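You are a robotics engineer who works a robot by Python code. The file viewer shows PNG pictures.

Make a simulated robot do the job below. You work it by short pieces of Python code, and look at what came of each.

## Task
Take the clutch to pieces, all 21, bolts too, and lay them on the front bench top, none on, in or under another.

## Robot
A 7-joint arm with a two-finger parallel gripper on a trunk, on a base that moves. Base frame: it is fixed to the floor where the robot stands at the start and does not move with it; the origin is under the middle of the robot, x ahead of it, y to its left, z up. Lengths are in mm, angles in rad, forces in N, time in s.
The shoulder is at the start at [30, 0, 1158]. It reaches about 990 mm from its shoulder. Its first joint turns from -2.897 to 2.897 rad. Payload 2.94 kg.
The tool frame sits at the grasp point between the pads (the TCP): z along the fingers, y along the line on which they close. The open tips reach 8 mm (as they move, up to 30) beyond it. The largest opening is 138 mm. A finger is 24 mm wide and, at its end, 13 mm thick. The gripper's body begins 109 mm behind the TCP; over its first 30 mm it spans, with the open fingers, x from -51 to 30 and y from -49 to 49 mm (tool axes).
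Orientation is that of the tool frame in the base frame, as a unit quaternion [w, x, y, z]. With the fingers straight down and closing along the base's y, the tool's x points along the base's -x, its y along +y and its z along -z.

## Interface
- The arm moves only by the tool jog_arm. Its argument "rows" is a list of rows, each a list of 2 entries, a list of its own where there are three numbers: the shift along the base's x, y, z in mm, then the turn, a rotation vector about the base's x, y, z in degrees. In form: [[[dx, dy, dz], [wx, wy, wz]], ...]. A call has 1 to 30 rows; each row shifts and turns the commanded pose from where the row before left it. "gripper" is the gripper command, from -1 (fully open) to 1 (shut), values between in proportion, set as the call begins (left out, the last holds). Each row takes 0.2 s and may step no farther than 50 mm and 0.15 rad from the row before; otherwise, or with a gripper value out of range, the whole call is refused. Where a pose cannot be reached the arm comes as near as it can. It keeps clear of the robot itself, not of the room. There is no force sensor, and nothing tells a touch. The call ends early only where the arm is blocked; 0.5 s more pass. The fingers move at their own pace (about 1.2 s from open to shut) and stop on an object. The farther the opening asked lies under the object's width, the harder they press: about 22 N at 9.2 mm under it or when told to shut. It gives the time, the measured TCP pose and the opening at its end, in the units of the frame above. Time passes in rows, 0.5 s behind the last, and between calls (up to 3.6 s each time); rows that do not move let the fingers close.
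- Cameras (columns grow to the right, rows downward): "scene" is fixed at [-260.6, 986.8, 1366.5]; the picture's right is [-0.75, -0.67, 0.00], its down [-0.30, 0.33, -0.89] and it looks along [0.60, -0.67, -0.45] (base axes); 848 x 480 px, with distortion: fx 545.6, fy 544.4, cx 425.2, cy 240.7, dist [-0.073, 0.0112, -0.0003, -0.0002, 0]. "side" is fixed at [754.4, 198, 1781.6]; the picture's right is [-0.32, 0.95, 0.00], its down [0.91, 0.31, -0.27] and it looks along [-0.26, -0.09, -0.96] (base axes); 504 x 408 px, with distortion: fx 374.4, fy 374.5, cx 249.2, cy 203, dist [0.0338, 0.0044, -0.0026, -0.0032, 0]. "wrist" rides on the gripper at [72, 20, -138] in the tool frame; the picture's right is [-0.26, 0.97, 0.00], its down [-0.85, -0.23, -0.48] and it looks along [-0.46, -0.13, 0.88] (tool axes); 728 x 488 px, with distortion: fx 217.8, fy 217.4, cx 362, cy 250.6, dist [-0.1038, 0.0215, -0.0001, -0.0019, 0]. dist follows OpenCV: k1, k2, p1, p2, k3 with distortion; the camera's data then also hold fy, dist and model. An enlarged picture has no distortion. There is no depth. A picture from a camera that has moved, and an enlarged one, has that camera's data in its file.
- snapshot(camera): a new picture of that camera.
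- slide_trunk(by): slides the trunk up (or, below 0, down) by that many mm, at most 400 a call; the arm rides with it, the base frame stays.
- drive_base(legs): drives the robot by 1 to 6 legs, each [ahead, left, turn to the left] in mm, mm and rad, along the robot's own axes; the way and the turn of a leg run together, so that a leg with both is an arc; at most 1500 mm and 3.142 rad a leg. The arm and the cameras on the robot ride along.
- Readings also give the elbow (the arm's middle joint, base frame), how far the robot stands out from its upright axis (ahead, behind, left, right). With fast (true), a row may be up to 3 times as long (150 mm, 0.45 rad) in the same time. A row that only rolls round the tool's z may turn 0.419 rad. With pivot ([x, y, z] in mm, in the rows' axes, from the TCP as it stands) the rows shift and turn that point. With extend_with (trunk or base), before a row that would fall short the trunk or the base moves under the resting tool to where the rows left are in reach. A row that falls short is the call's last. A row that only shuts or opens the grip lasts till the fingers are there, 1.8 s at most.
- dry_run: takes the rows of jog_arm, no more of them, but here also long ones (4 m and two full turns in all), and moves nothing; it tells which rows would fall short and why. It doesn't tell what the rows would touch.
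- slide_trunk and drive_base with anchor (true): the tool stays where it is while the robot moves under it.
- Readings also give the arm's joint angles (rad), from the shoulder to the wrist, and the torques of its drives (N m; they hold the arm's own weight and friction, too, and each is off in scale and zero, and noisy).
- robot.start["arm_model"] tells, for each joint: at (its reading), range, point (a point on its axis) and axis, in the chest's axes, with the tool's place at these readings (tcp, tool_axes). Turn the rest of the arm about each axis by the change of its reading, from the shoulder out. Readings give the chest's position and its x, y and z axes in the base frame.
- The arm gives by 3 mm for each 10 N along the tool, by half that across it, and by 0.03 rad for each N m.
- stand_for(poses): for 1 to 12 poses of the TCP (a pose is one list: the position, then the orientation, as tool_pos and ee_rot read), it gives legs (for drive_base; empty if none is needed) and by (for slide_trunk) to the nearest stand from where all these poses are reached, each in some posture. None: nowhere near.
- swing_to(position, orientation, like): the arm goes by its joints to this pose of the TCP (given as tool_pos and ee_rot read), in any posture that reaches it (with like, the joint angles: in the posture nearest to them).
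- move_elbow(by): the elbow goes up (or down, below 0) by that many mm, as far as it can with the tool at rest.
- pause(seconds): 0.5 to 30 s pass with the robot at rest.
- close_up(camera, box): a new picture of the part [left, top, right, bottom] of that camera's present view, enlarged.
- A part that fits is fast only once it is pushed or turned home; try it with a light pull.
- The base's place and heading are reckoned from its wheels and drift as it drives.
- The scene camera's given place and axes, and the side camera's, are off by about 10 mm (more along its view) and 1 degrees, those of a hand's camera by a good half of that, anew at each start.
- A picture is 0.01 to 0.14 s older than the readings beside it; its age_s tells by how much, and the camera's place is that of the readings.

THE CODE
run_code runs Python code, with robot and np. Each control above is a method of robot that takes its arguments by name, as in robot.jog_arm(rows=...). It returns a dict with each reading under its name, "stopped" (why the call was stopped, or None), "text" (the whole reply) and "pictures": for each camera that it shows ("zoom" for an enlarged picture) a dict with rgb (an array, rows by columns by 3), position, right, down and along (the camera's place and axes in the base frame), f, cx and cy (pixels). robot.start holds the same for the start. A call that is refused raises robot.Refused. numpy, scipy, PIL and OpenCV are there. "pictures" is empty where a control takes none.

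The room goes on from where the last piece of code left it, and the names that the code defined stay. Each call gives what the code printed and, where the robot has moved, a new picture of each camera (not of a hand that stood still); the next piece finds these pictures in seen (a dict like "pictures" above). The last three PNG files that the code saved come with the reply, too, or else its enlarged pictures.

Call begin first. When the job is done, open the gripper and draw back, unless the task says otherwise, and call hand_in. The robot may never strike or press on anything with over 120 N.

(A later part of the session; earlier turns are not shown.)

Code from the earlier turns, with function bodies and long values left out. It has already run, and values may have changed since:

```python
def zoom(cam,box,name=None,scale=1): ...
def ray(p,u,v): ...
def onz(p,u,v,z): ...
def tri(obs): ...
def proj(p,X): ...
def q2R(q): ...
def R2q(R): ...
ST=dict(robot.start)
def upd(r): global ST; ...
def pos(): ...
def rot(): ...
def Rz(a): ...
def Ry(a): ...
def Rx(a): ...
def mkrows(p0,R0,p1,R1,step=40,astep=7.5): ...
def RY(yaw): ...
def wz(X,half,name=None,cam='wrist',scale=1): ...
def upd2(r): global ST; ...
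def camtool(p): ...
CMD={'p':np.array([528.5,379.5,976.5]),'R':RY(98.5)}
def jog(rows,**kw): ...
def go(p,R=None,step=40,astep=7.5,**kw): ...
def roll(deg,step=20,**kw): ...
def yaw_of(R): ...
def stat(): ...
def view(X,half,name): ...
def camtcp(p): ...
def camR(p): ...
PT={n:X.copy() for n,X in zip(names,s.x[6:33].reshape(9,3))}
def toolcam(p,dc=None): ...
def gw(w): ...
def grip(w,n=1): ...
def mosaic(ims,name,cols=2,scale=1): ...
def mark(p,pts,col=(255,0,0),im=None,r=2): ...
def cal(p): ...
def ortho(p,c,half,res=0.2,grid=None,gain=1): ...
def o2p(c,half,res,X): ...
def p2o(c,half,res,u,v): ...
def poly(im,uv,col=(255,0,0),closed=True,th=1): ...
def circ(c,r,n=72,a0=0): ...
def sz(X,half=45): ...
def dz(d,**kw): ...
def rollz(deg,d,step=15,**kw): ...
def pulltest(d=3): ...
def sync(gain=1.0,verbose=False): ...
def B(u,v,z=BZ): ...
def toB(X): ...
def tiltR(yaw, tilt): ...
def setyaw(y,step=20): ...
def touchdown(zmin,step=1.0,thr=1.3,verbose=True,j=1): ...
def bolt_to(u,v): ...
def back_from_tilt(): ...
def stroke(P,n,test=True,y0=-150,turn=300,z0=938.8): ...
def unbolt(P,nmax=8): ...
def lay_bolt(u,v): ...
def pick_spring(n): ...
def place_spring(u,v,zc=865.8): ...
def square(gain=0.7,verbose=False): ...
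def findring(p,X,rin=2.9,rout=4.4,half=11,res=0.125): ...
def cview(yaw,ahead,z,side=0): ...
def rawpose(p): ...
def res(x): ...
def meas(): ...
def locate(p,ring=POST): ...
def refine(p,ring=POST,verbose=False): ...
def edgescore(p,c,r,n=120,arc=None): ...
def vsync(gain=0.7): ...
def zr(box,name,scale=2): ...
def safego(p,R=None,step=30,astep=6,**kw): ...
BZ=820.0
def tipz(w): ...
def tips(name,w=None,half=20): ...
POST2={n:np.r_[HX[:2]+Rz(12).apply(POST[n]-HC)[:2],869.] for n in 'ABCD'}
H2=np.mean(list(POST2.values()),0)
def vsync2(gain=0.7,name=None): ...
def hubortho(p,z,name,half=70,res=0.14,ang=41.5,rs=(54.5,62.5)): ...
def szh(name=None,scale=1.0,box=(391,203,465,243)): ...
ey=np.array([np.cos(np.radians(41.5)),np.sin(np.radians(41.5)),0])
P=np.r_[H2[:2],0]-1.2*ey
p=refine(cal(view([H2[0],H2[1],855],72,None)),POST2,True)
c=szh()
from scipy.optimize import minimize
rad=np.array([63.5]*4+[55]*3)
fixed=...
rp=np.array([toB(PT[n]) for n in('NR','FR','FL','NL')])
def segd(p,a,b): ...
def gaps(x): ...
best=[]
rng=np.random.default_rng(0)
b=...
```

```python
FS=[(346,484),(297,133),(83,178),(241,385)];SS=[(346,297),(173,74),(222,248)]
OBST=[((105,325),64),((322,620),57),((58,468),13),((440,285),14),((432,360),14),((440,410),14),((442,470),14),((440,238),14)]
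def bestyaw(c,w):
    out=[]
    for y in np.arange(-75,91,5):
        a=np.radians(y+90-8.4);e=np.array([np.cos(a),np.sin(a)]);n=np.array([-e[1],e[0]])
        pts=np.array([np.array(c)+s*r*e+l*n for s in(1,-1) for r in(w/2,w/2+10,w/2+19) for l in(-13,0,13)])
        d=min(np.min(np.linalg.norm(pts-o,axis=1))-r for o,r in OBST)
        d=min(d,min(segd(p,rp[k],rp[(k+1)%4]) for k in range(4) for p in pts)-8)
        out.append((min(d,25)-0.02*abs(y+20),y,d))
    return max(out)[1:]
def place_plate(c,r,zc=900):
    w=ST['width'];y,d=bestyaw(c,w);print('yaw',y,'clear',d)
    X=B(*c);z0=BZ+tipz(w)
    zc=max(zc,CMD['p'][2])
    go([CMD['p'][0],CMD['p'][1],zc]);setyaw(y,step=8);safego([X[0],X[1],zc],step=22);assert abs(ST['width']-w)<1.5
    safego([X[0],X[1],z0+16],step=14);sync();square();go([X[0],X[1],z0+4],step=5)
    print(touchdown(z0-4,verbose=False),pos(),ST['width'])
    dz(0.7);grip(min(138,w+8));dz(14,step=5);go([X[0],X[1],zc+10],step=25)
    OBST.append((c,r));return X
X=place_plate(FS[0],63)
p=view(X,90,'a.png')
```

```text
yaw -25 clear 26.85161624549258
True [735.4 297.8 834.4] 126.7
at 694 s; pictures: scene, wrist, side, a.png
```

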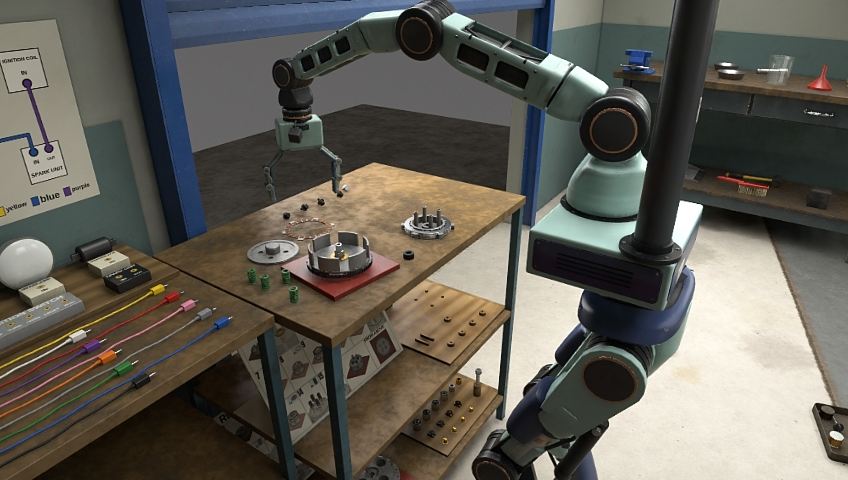

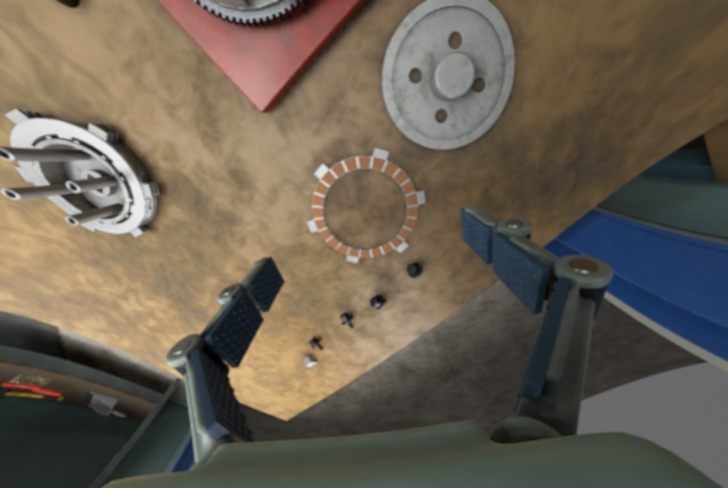

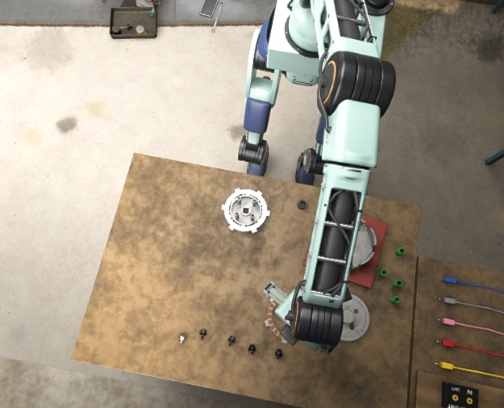

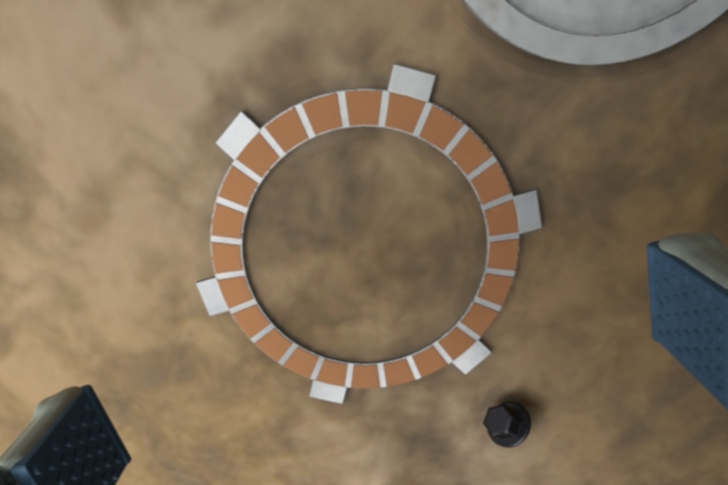

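```python
go([CMD['p'][0],CMD['p'][1],920]);go([H2[0]+45,H2[1]-32,915]);setyaw(-18.5);sync();square()
p=refine(cal(view([H2[0],H2[1],845],85,None)),POST2,True);hubortho(p,837.5,'b.png',ang=71.5)
go([H2[0],H2[1],900],gripper=gw(120));square();go([H2[0],H2[1],870],step=10);vsync2();square()
go([H2[0],H2[1],862]);go([H2[0],H2[1],854.2],step=3);grip(114);stat()
p=refine(cal(view([H2[0],H2[1],855],72,None)),POST2,True);print(p['t'],pos(),(p['Rt']*CMD['R'].inv()).as_rotvec(degrees=True))
szh('a.png',1.5);
```

```text
refine 4 [-0.78  1.28  0.05]
t 702.2 cmd [520.61 105.41 854.2 ] yaw -18.5 err [-0.51  0.09 -0.3 ] [ 0.06  0.34 -0.26] w 114.4 q [0.061, 0.667, -0.182, 2.007, 0.243, 0.494, 0.061] tq [0.15, -20.04, -1.02, -4.58, 0.0, 0.1, 0.07]
refine 4 [2.05 0.84 0.99]
[520.06 104.91 855.07] [520.1 105.5 853.9] [ 0.03  0.22 -0.17]
at 702 s; pictures: scene, wrist, side, b.png, a.png
```

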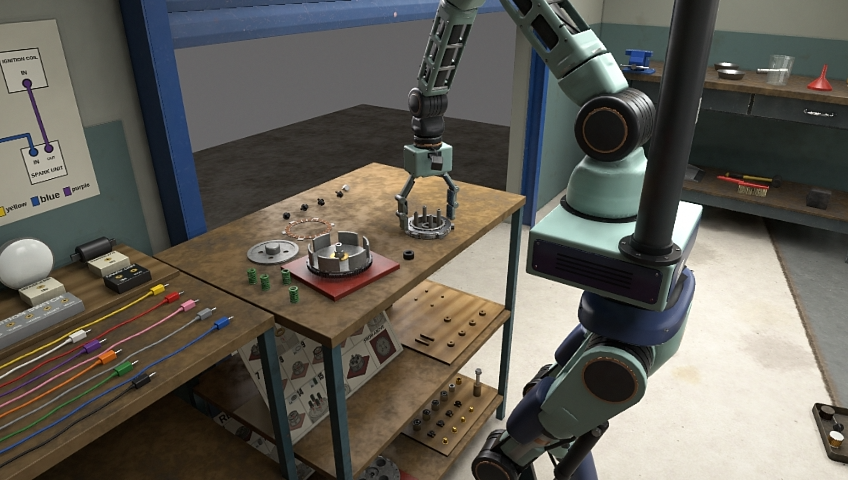

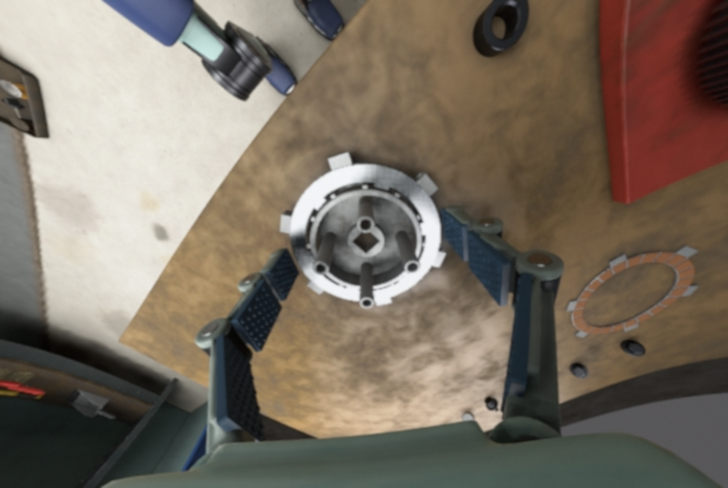

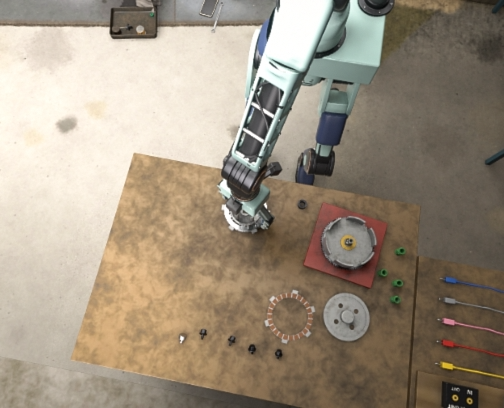

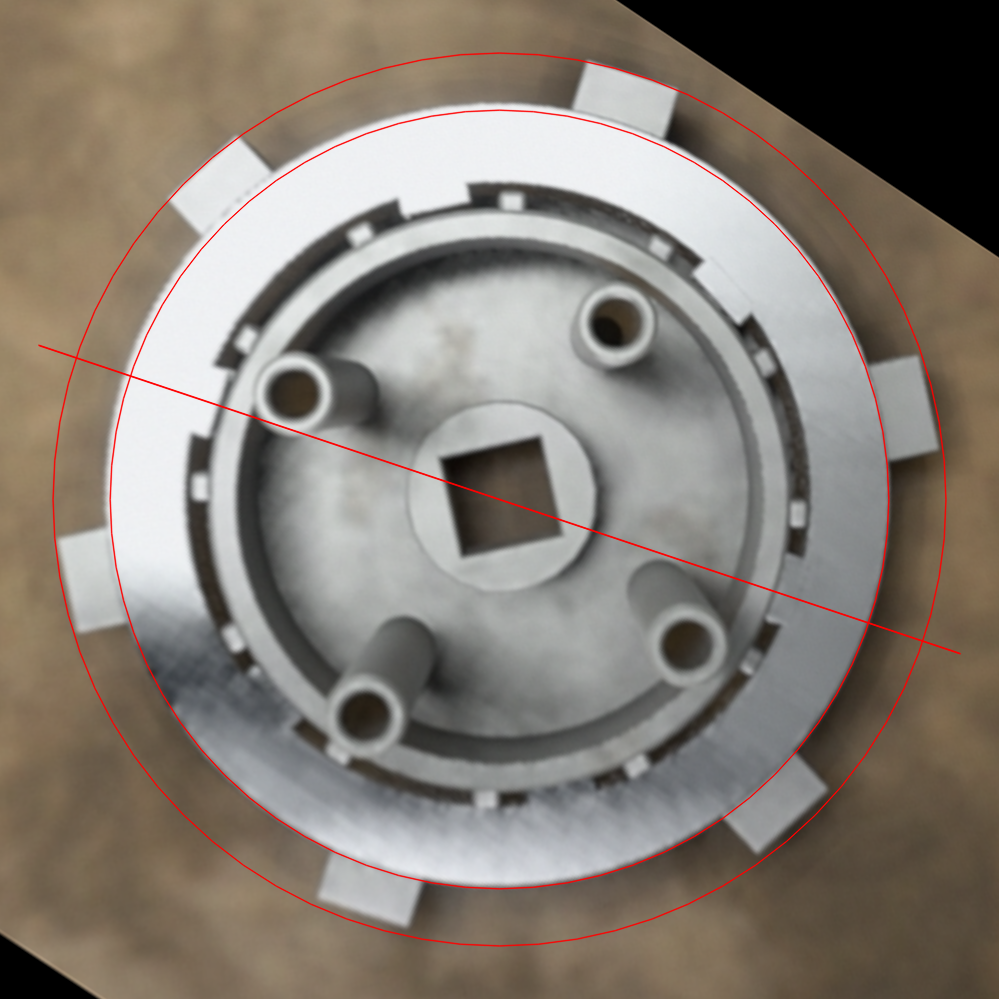

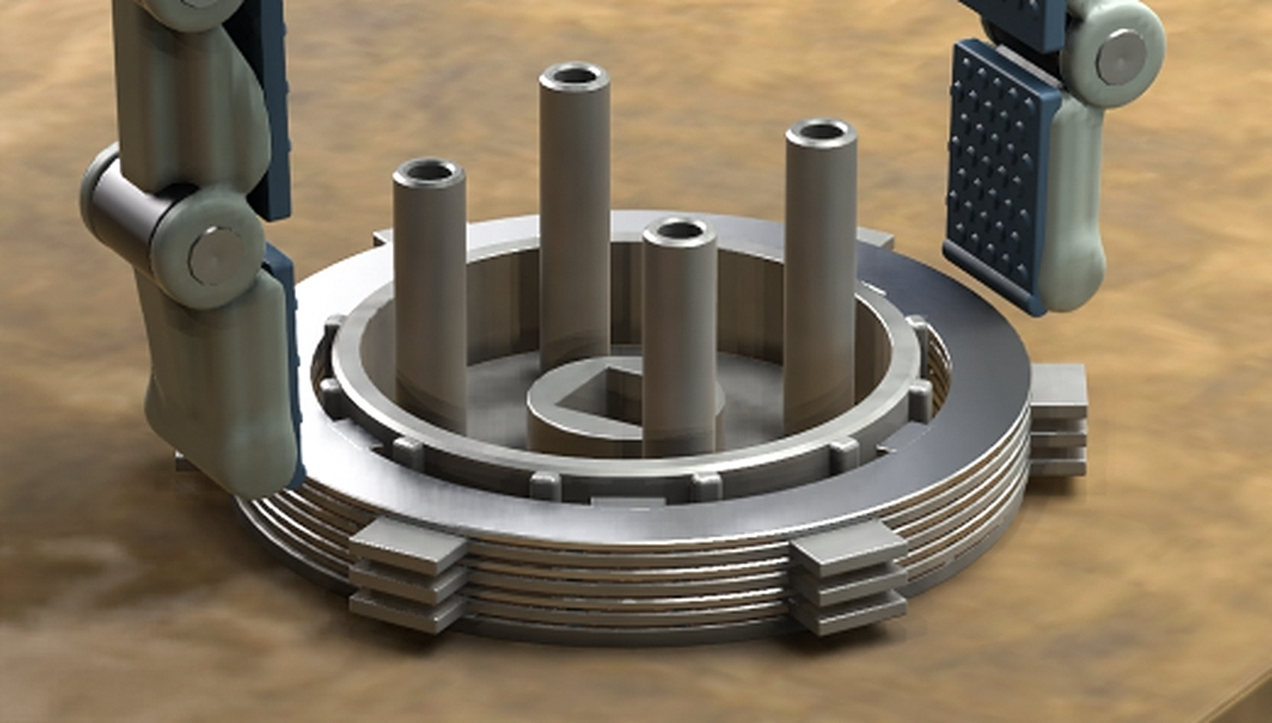

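```python
def rz():
    p=refine(cal(view([H2[0],H2[1],855],72,None)),POST2);return p['t']
dz(-0.7);print(rz())
grip(106.5);stat();b=szh()
dz(5,step=1.7);stat();c=szh()
mosaic([i[60:] for i in(b,c)],'a.png',1,1.4)
```

```text
[520.01 104.89 854.29]
t 703.3 cmd [520.61 105.41 853.5 ] yaw -18.5 err [-0.01 -0.81  2.9 ] [ 0.04  0.23 -0.26] w 107.6 q [0.058, 0.663, -0.185, 2.005, 0.241, 0.497, 0.065] tq [-0.11, -16.82, -0.8, -3.31, 0.0, -0.12, 0.07]
t 704.2 cmd [520.61 105.41 858.5 ] yaw -18.5 err [0.19 0.39 0.3 ] [ 0.04  0.23 -0.26] w 106.2 q [0.058, 0.654, -0.187, 2.007, 0.239, 0.506, 0.065] tq [0.08, -20.06, -0.98, -4.46, -0.02, 0.12, 0.05]
at 704 s; pictures: scene, wrist, side, a.png
```

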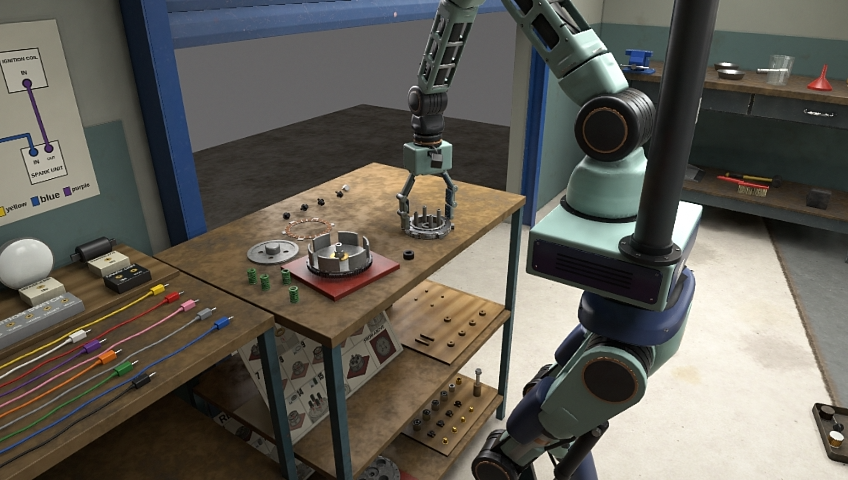

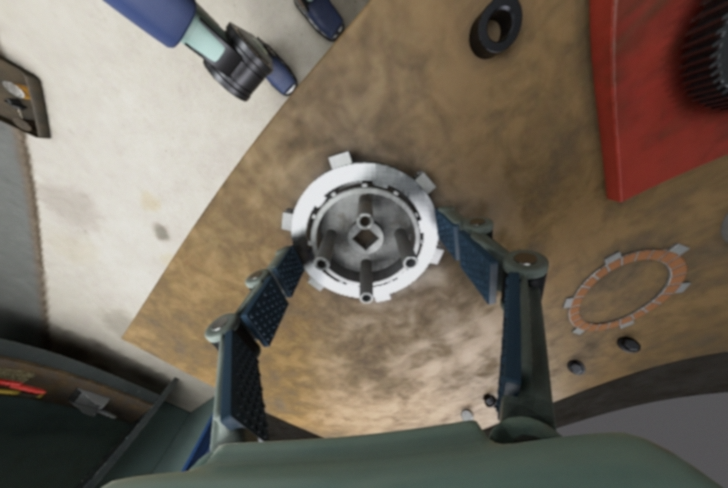

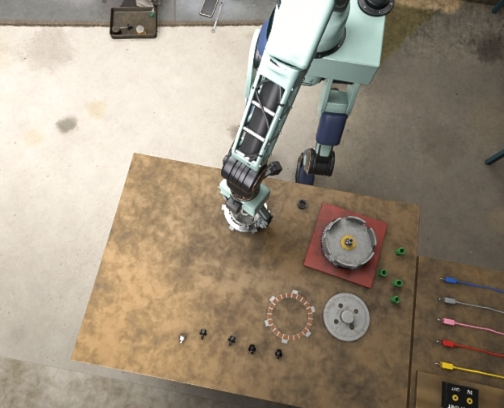

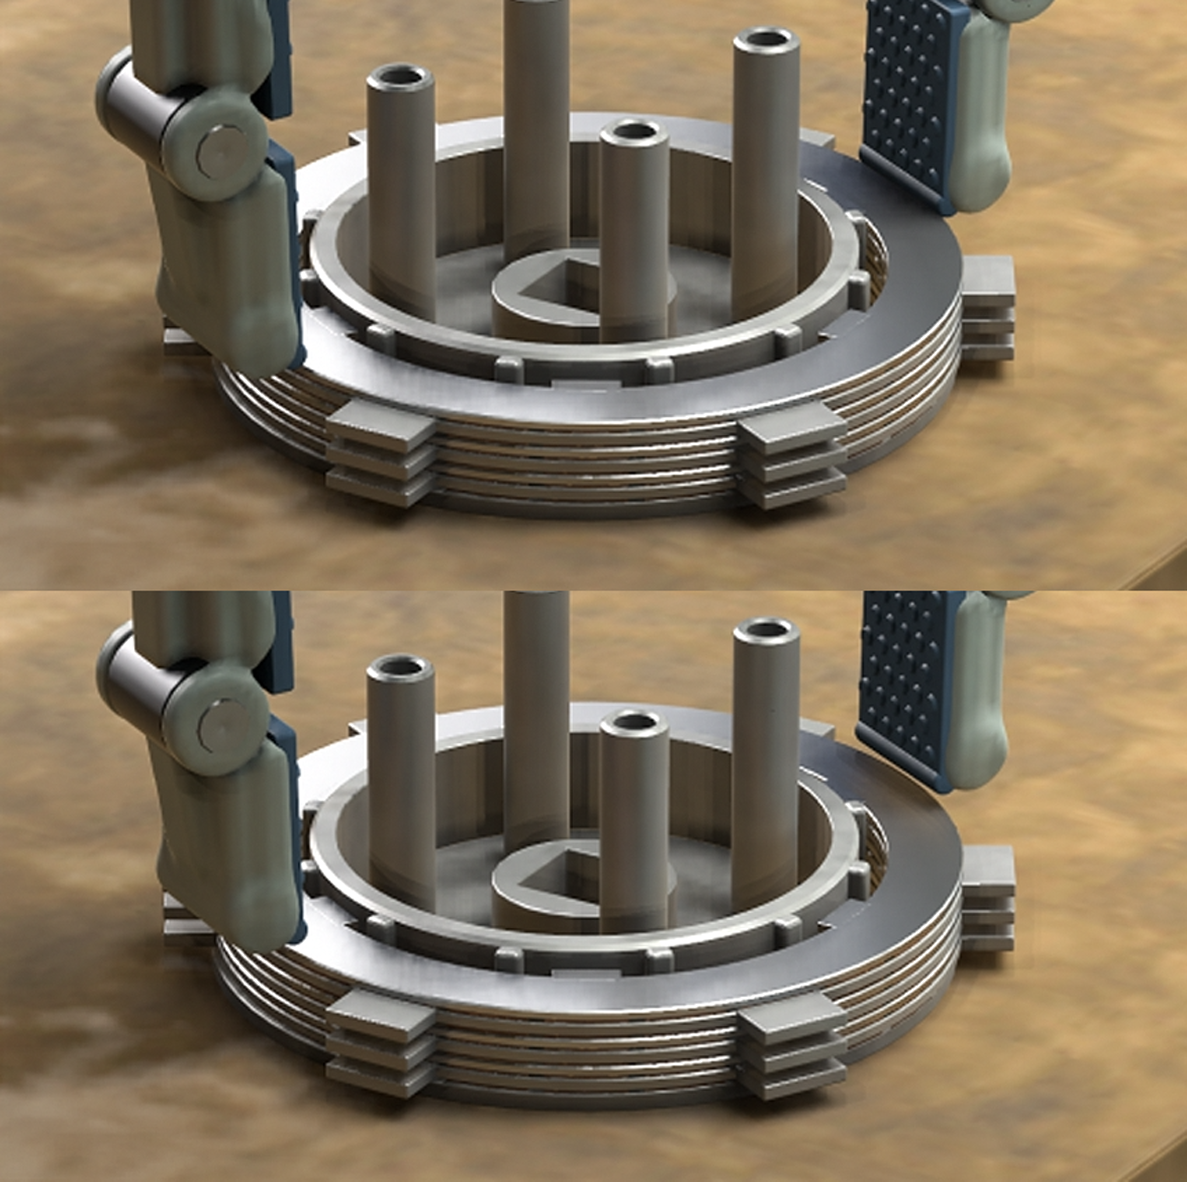

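```python
def descend_to(zt,xy=None,tol=0.2):
    xy=H2[:2] if xy is None else xy
    for attempt in range(3):
        t=rz()
        if t[2]<zt+2.5: dz(zt+4-t[2]);t=rz()
        CMD['p'][:2]=t[:2];go([xy[0],xy[1],CMD['p'][2]-(t[2]-zt)+1.2],step=3)
        for k in range(10):
            t=rz()
            if t[2]<zt+tol:break
            dz(-min(0.6,max(0.3,t[2]-zt-0.1)))
        print('at',t,'steps',k)
        if t[2]>zt-0.35:return t
    return t
grip(115);descend_to(853.4,[520.2,105.0])
grip(106.5);stat();print(rz());b=szh()
dz(5,step=1.7);stat();c=szh()
mosaic([i[60:] for i in(b,c)],'a.png',1,1.4)
```

```text
at [520.2  104.86 853.01] steps 4
at [520.36 105.   853.35] steps 3
t 709.7 cmd [520.2  105.   851.61] yaw -18.5 err [0.1  0.2  0.29] [ 0.15  0.21 -0.14] w 112.0 q [0.063, 0.67, -0.18, 2.005, 0.243, 0.492, 0.061] tq [0.51, -20.48, -0.78, -4.3, 0.08, -0.01, 0.0]
[520.31 104.9  853.61]
t 710.6 cmd [520.2  105.   856.61] yaw -18.5 err [0.7  1.4  0.19] [ 0.15  0.21 -0.14] w 112.0 q [0.058, 0.66, -0.183, 2.009, 0.239, 0.497, 0.065] tq [0.22, -20.39, -0.78, -4.59, 0.01, 0.43, -0.02]
at 711 s; pictures: scene, wrist, side, a.png
```

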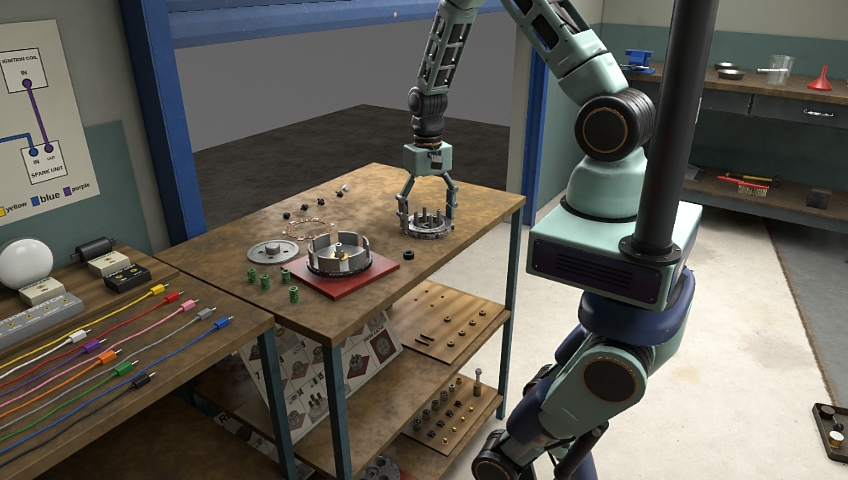

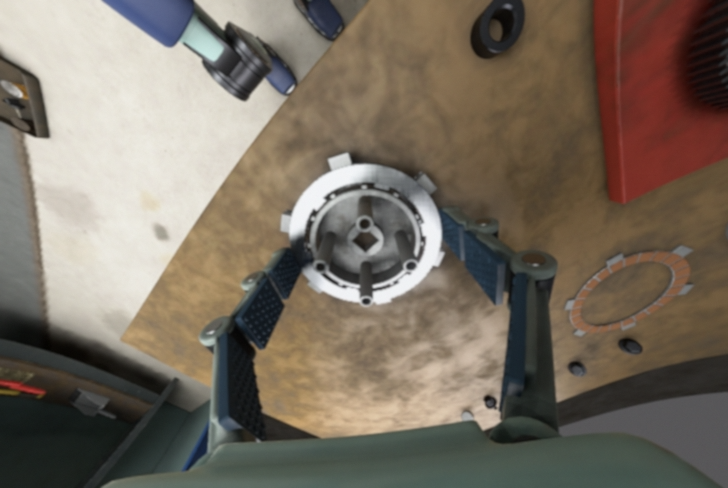

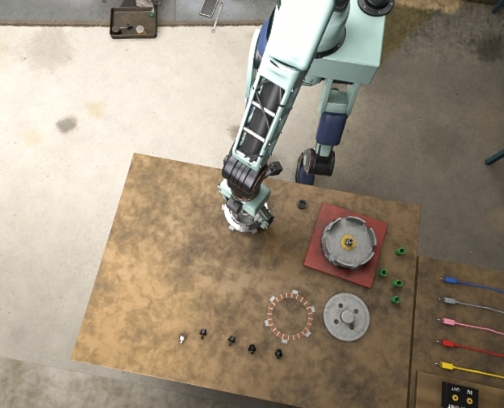

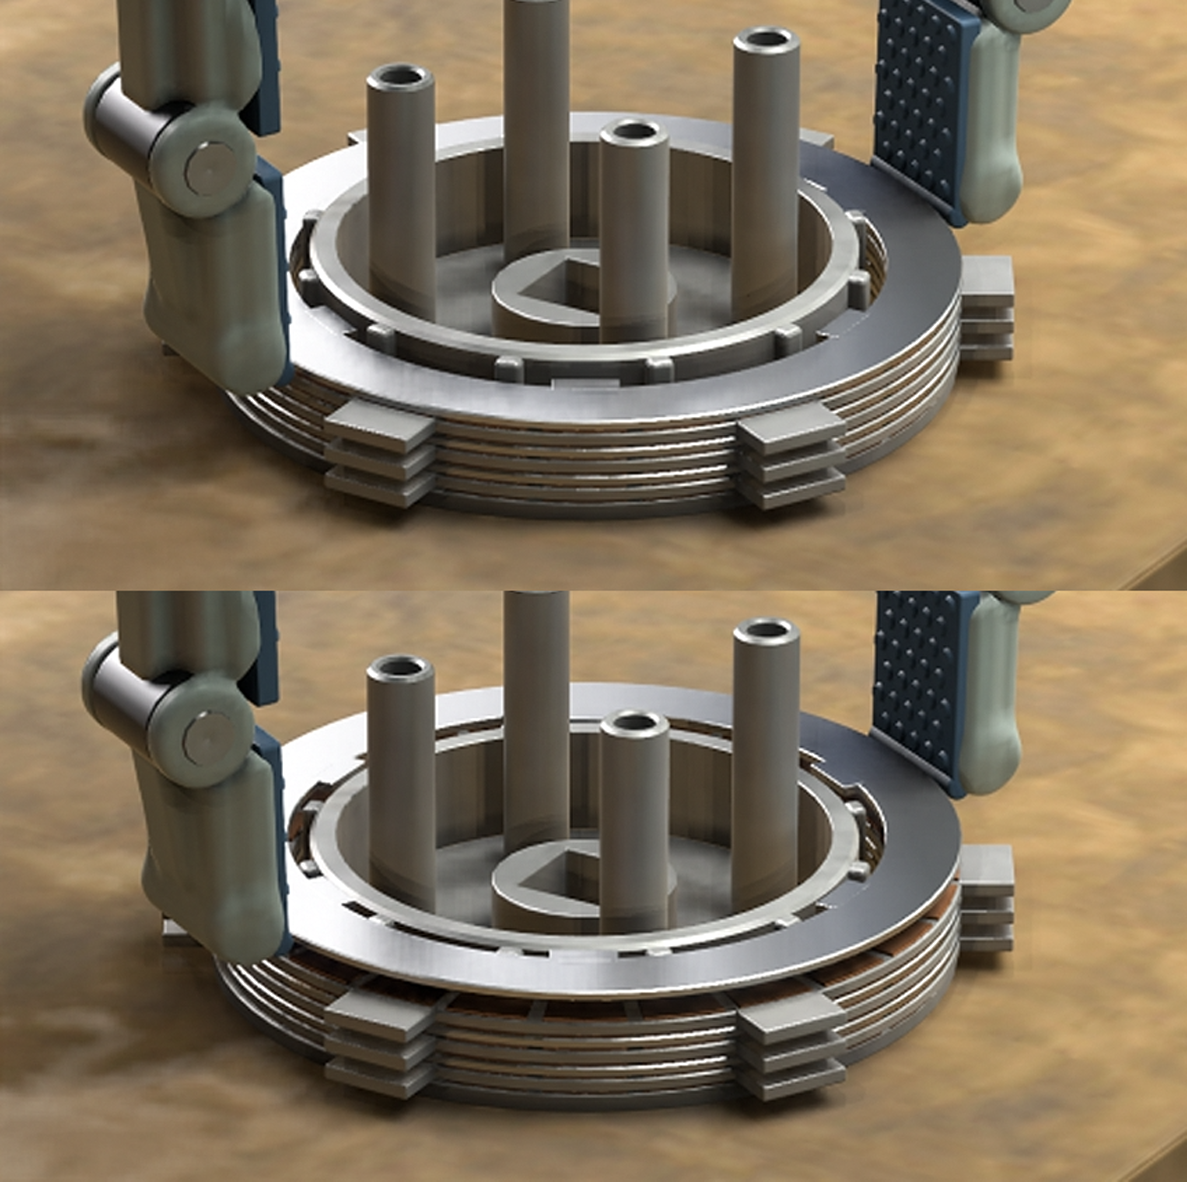

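```python
dz(8,step=2);go(np.r_[CMD['p'][:2],903],step=6);stat()
assert ST['width']>111
a=zoom('scene',[385,180,470,245],'b.png')
X=place_plate(SS[0],55,903)
p=view(X,90,'a.png')
```

```text
t 713.4 cmd [520.2 105.  903. ] yaw -18.5 err [-0.2  1.2  0.7] [ 0.06  0.34 -0.26] w 112.0 q [0.03, 0.553, -0.218, 2.009, 0.206, 0.606, 0.094] tq [-0.17, -19.46, -1.24, -5.68, -0.09, 0.11, 0.1]
yaw -20 clear 25.024952721704615
True [763.2 113.  840.3] 112.0
at 725 s; pictures: scene, wrist, side, b.png, a.png
```

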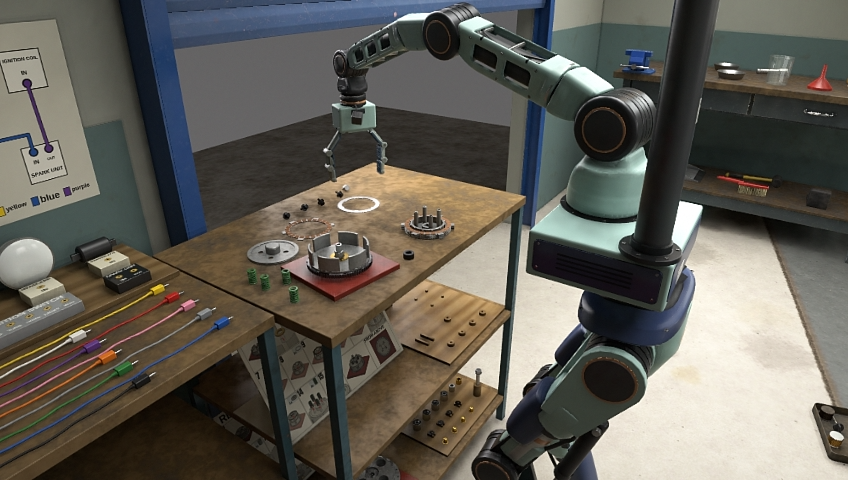

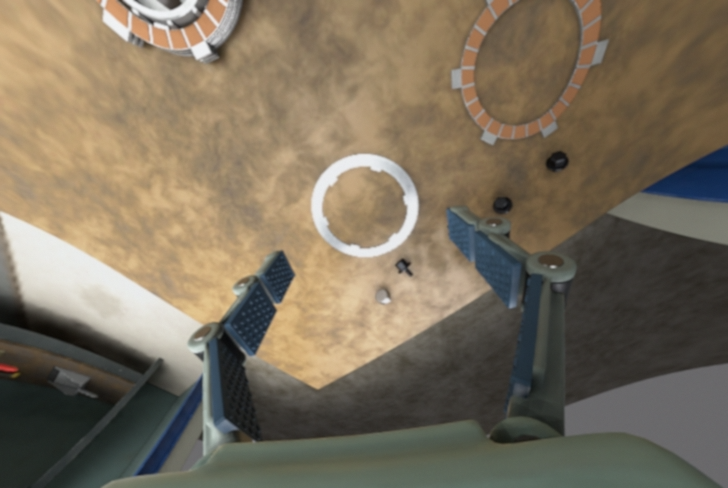

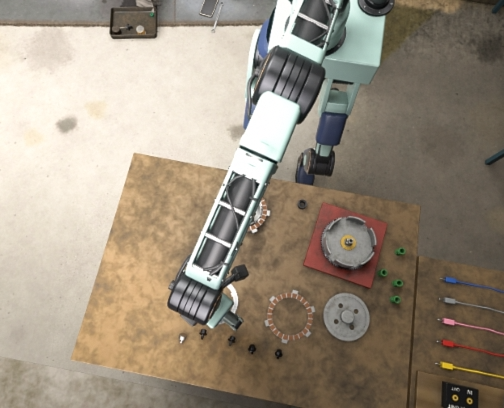

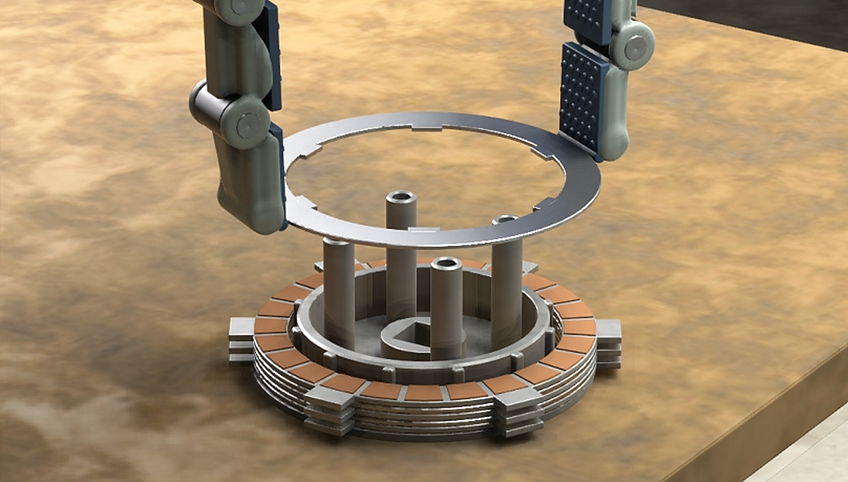

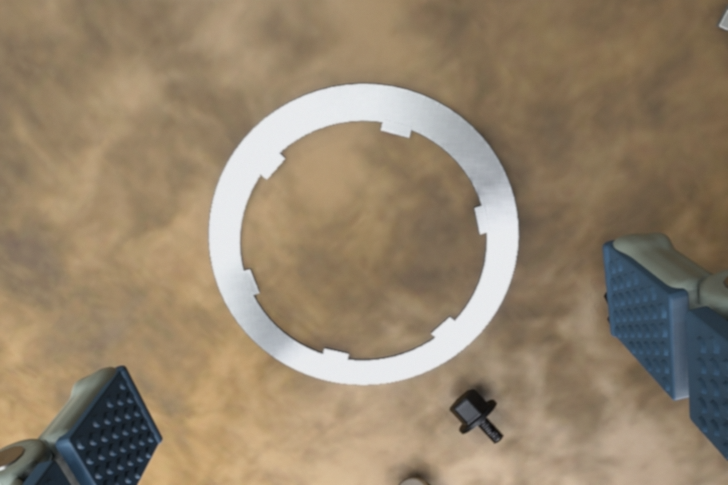

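```python
PXY=[520.2,105.0]
def pick_plate(kind,k,dzadj=0):
    y,wo,wp,wc,zt={'F':(-48.5,136,131,120,850.6),'S':(-18.5,121,115.5,106.5,853.4)}[kind]
    zt=zt-4.4*k+dzadj
    if np.linalg.norm(CMD['p'][:2]-PXY)>5 or abs(CMD['yaw']-y)>1:
        go([CMD['p'][0],CMD['p'][1],max(912,CMD['p'][2])]);go([PXY[0],PXY[1],912],gripper=gw(wo));setyaw(y);square()
        go([PXY[0],PXY[1],zt+16],step=10);vsync2();square();go([PXY[0],PXY[1],zt+6],step=5)
    grip(wp);descend_to(zt,PXY)
    a=szh();grip(wc);stat();b=szh()
    dz(5,step=1.7);stat();c=szh()
    mosaic([i[100:] for i in(a,b,c)],'a.png',1,1.2)
pick_plate('F',1)
```

```text
at [520.52 105.02 845.7 ] steps 3
at [520.82 106.22 845.58] steps 5
at [520.56 105.63 846.26] steps 2
t 739.4 cmd [520.2  105.   845.32] yaw -48.5 err [0.2  0.8  2.98] [-0.16  0.2  -0.07] w 122.8 q [-0.026, 0.698, -0.279, 2.002, 0.379, 0.494, 0.475] tq [0.71, -15.72, -2.32, -3.0, -0.29, -0.03, 0.06]
t 740.4 cmd [520.2  105.   850.32] yaw -48.5 err [ 0.3  -0.4   0.68] [-0.   -0.   -0.07] w 119.9 q [-0.019, 0.688, -0.278, 2.009, 0.379, 0.494, 0.466] tq [0.4, -20.42, -1.65, -4.24, -0.03, 0.11, 0.06]
at 740 s; pictures: scene, wrist, side, a.png
```

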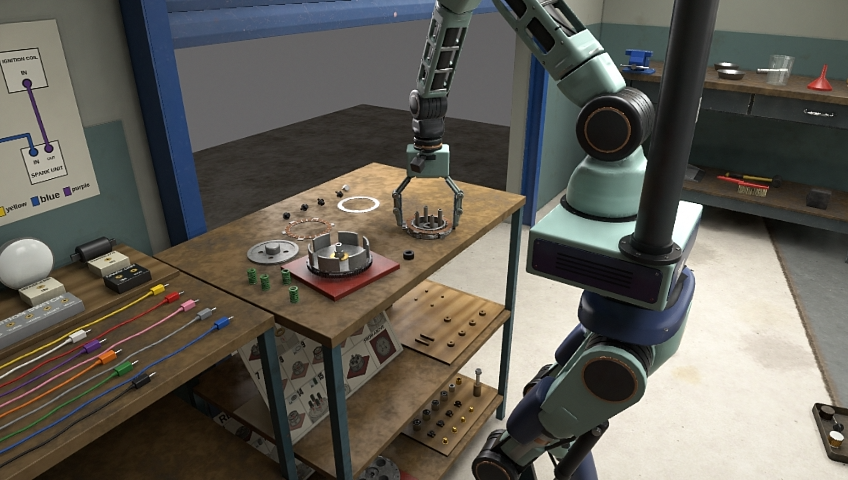

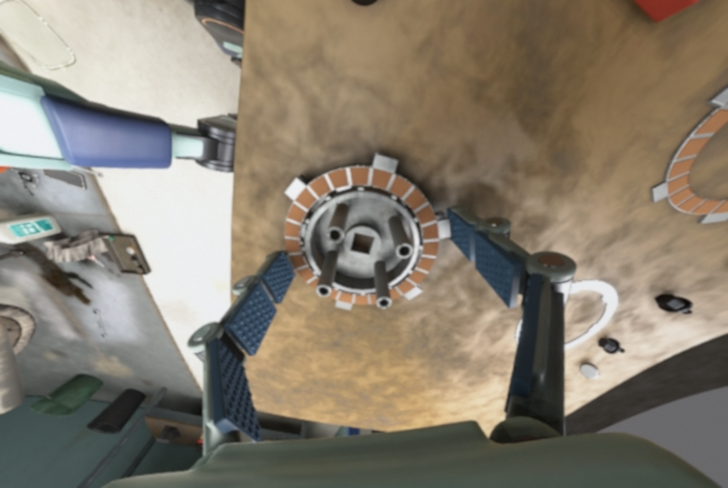

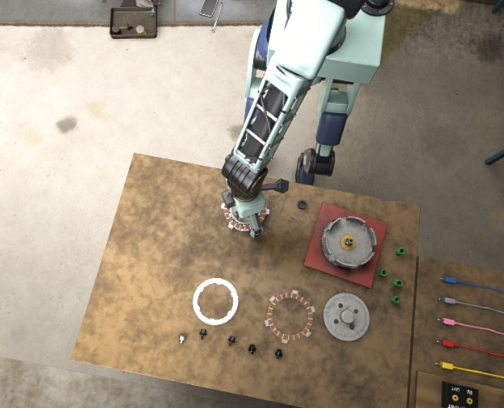

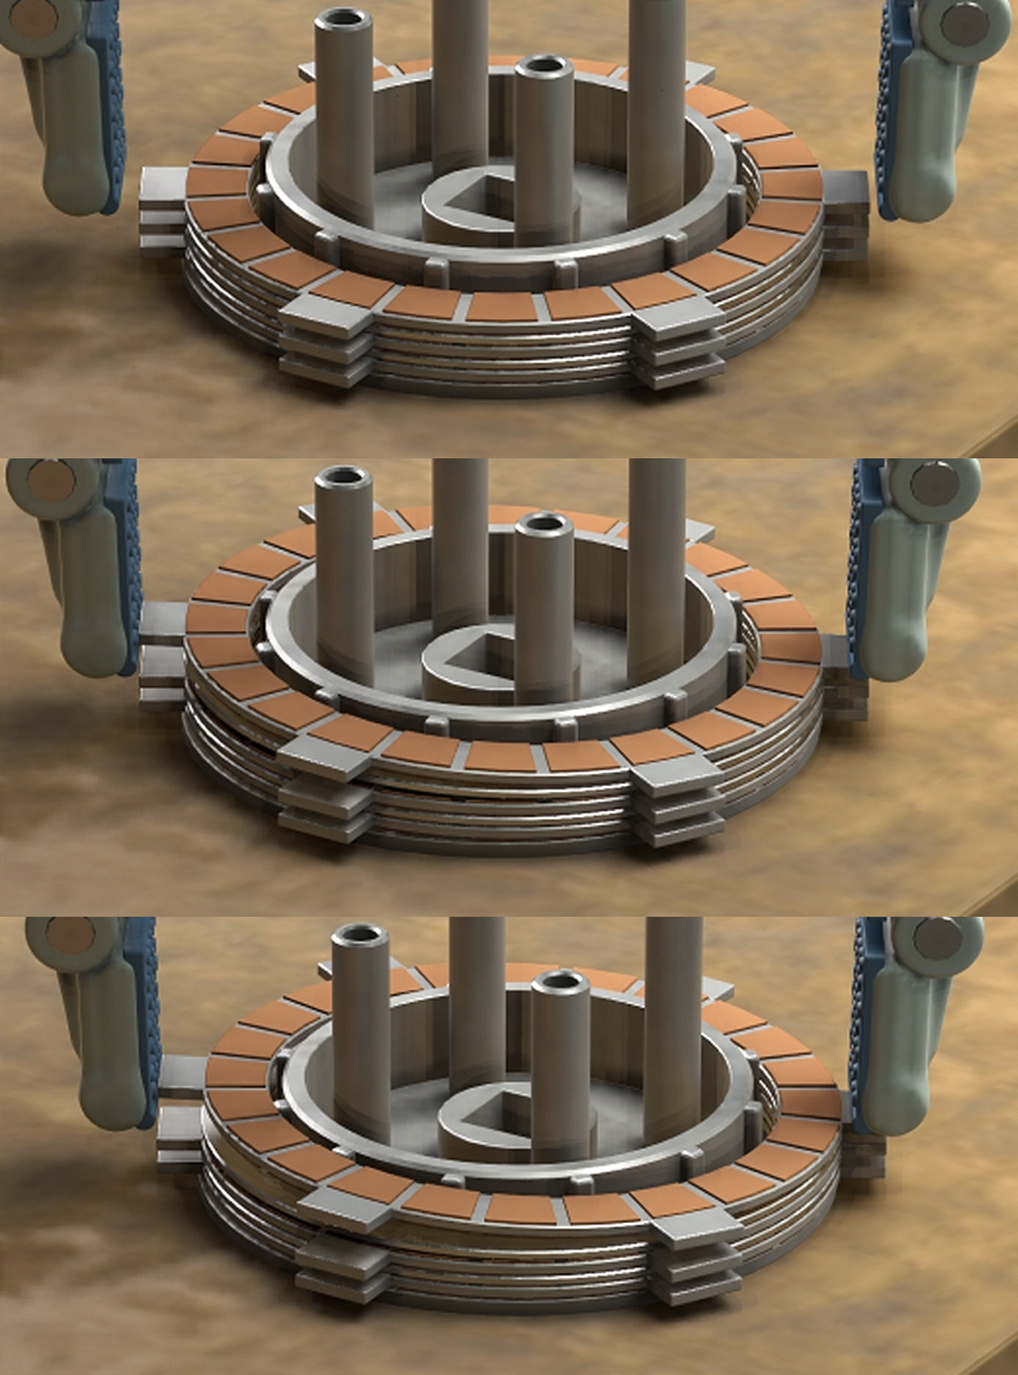

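```python
dz(-2);grip(137);robot.pause(seconds=1.5);sync(0.7);dz(45,step=10)
def remeasure(views=((-48.5,0,895),(-48.5,-45,900),(131.5,-45,900),(131.5,0,895))):
    global H2,PXY
    VS=[]
    for y,a,z in views:
        go(np.r_[CMD['p'][:2],900]);setyaw(y);go(np.r_[H2[:2],z]+RY(y).apply([a,0,0]));VS.append(cal(view([H2[0],H2[1],850],80,None)))
    E=[]
    for p in VS:
        o=[findring(p,POST2[n]) for n in 'ABCD'];E.append([x[0] if x[1]>0.8 else [np.nan]*3 for x in o])
    E=np.nanmean(E,0);print(E-np.array([POST2[n] for n in 'ABCD']))
    for n,x in zip('ABCD',E):POST2[n]=x
    H2=E.mean(0);PXY=H2[:2]+[-0.3,-0.3];print(H2);return VS
VS=remeasure()
hubortho(refine(VS[2],POST2),835.5,'b.png');szh('a.png',1.4);
```

```text
[[-2.31 -1.84  0.  ]
 [-2.16 -2.    0.  ]
 [-2.25 -2.12  0.  ]
 [-2.47 -2.03  0.  ]]
[518.32 103.41 869.75]
at 752 s; pictures: scene, wrist, side, b.png, a.png
```

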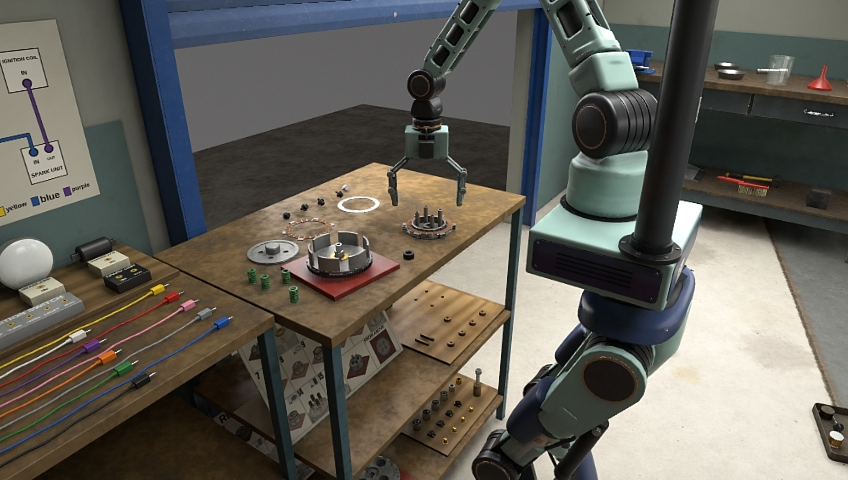

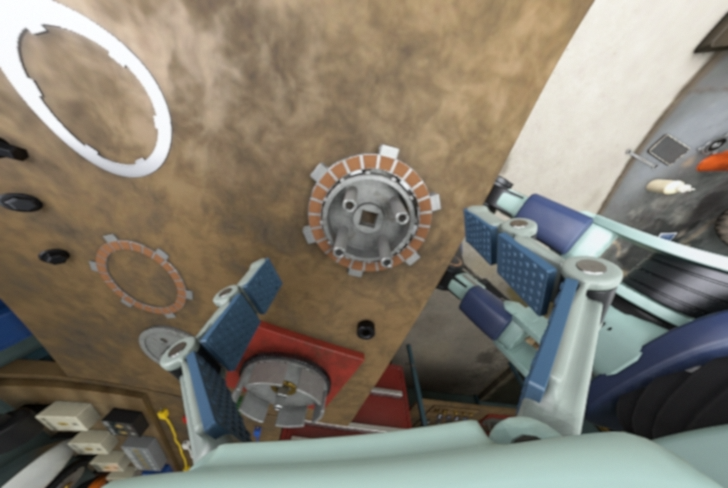

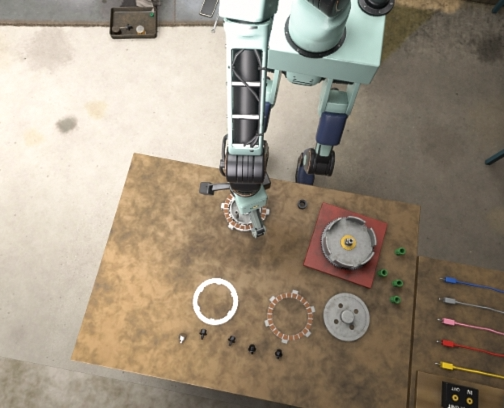

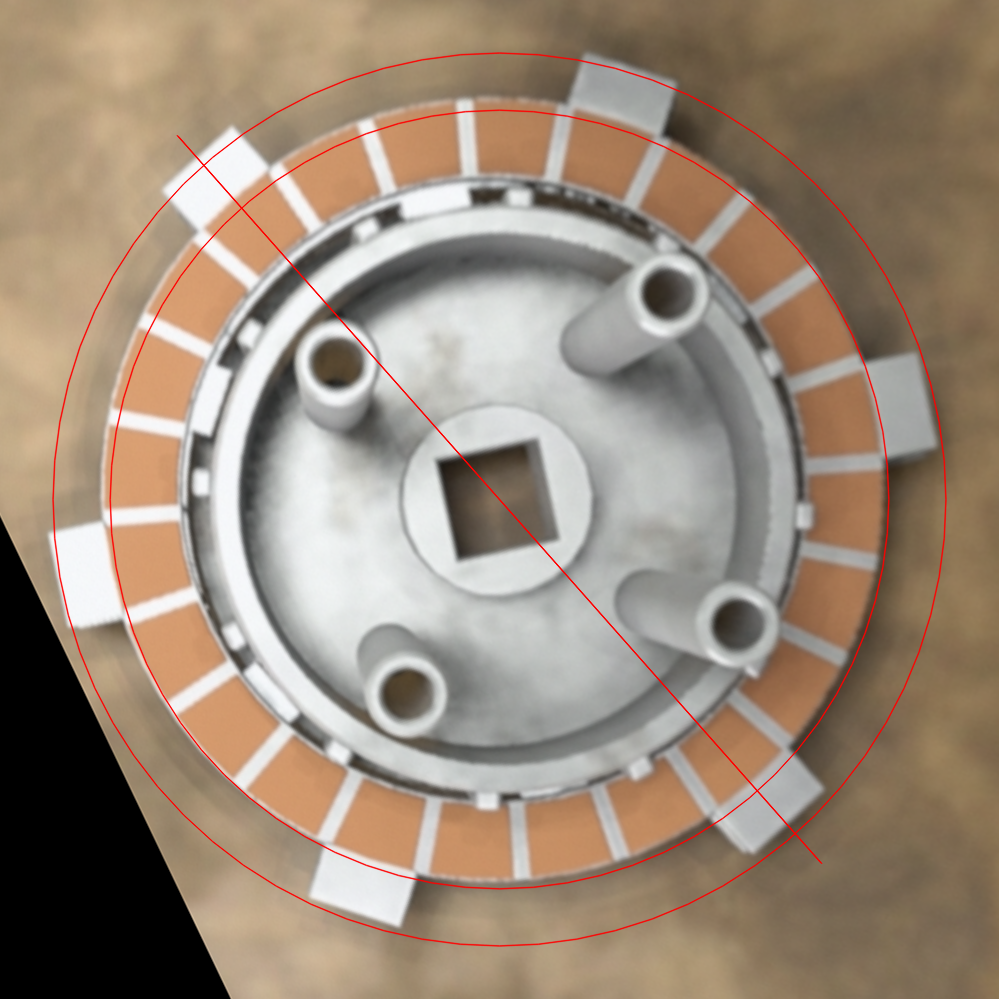

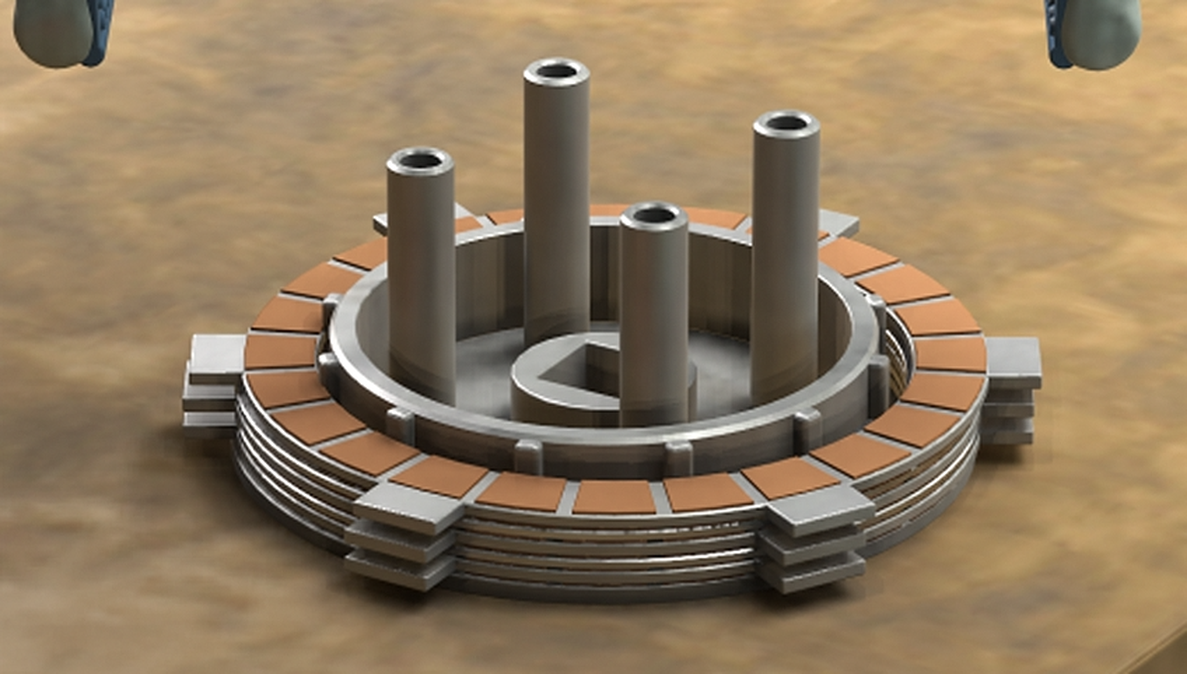

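```python
PXY=H2[:2]+[-1.1,-0.9]
pick_plate('F',1,-1.3)
```

```text
at [517.81 101.49 844.91] steps 2
t 761.4 cmd [517.22 102.51 844.05] yaw -48.5 err [ 0.18 -0.31  1.15] [0.2  0.16 0.09] w 126.8 q [0.021, 0.693, -0.239, 2.014, 0.342, 0.475, 0.483] tq [-0.12, -19.33, -1.4, -4.52, 0.01, 0.15, 0.06]
t 762.3 cmd [517.22 102.51 849.05] yaw -48.5 err [1.08 0.69 0.55] [0.3  0.11 0.09] w 126.8 q [0.021, 0.682, -0.241, 2.016, 0.34, 0.483, 0.483] tq [-0.07, -20.2, -1.46, -4.4, -0.04, 0.09, 0.08]
at 762 s; pictures: scene, wrist, side, a.png
```

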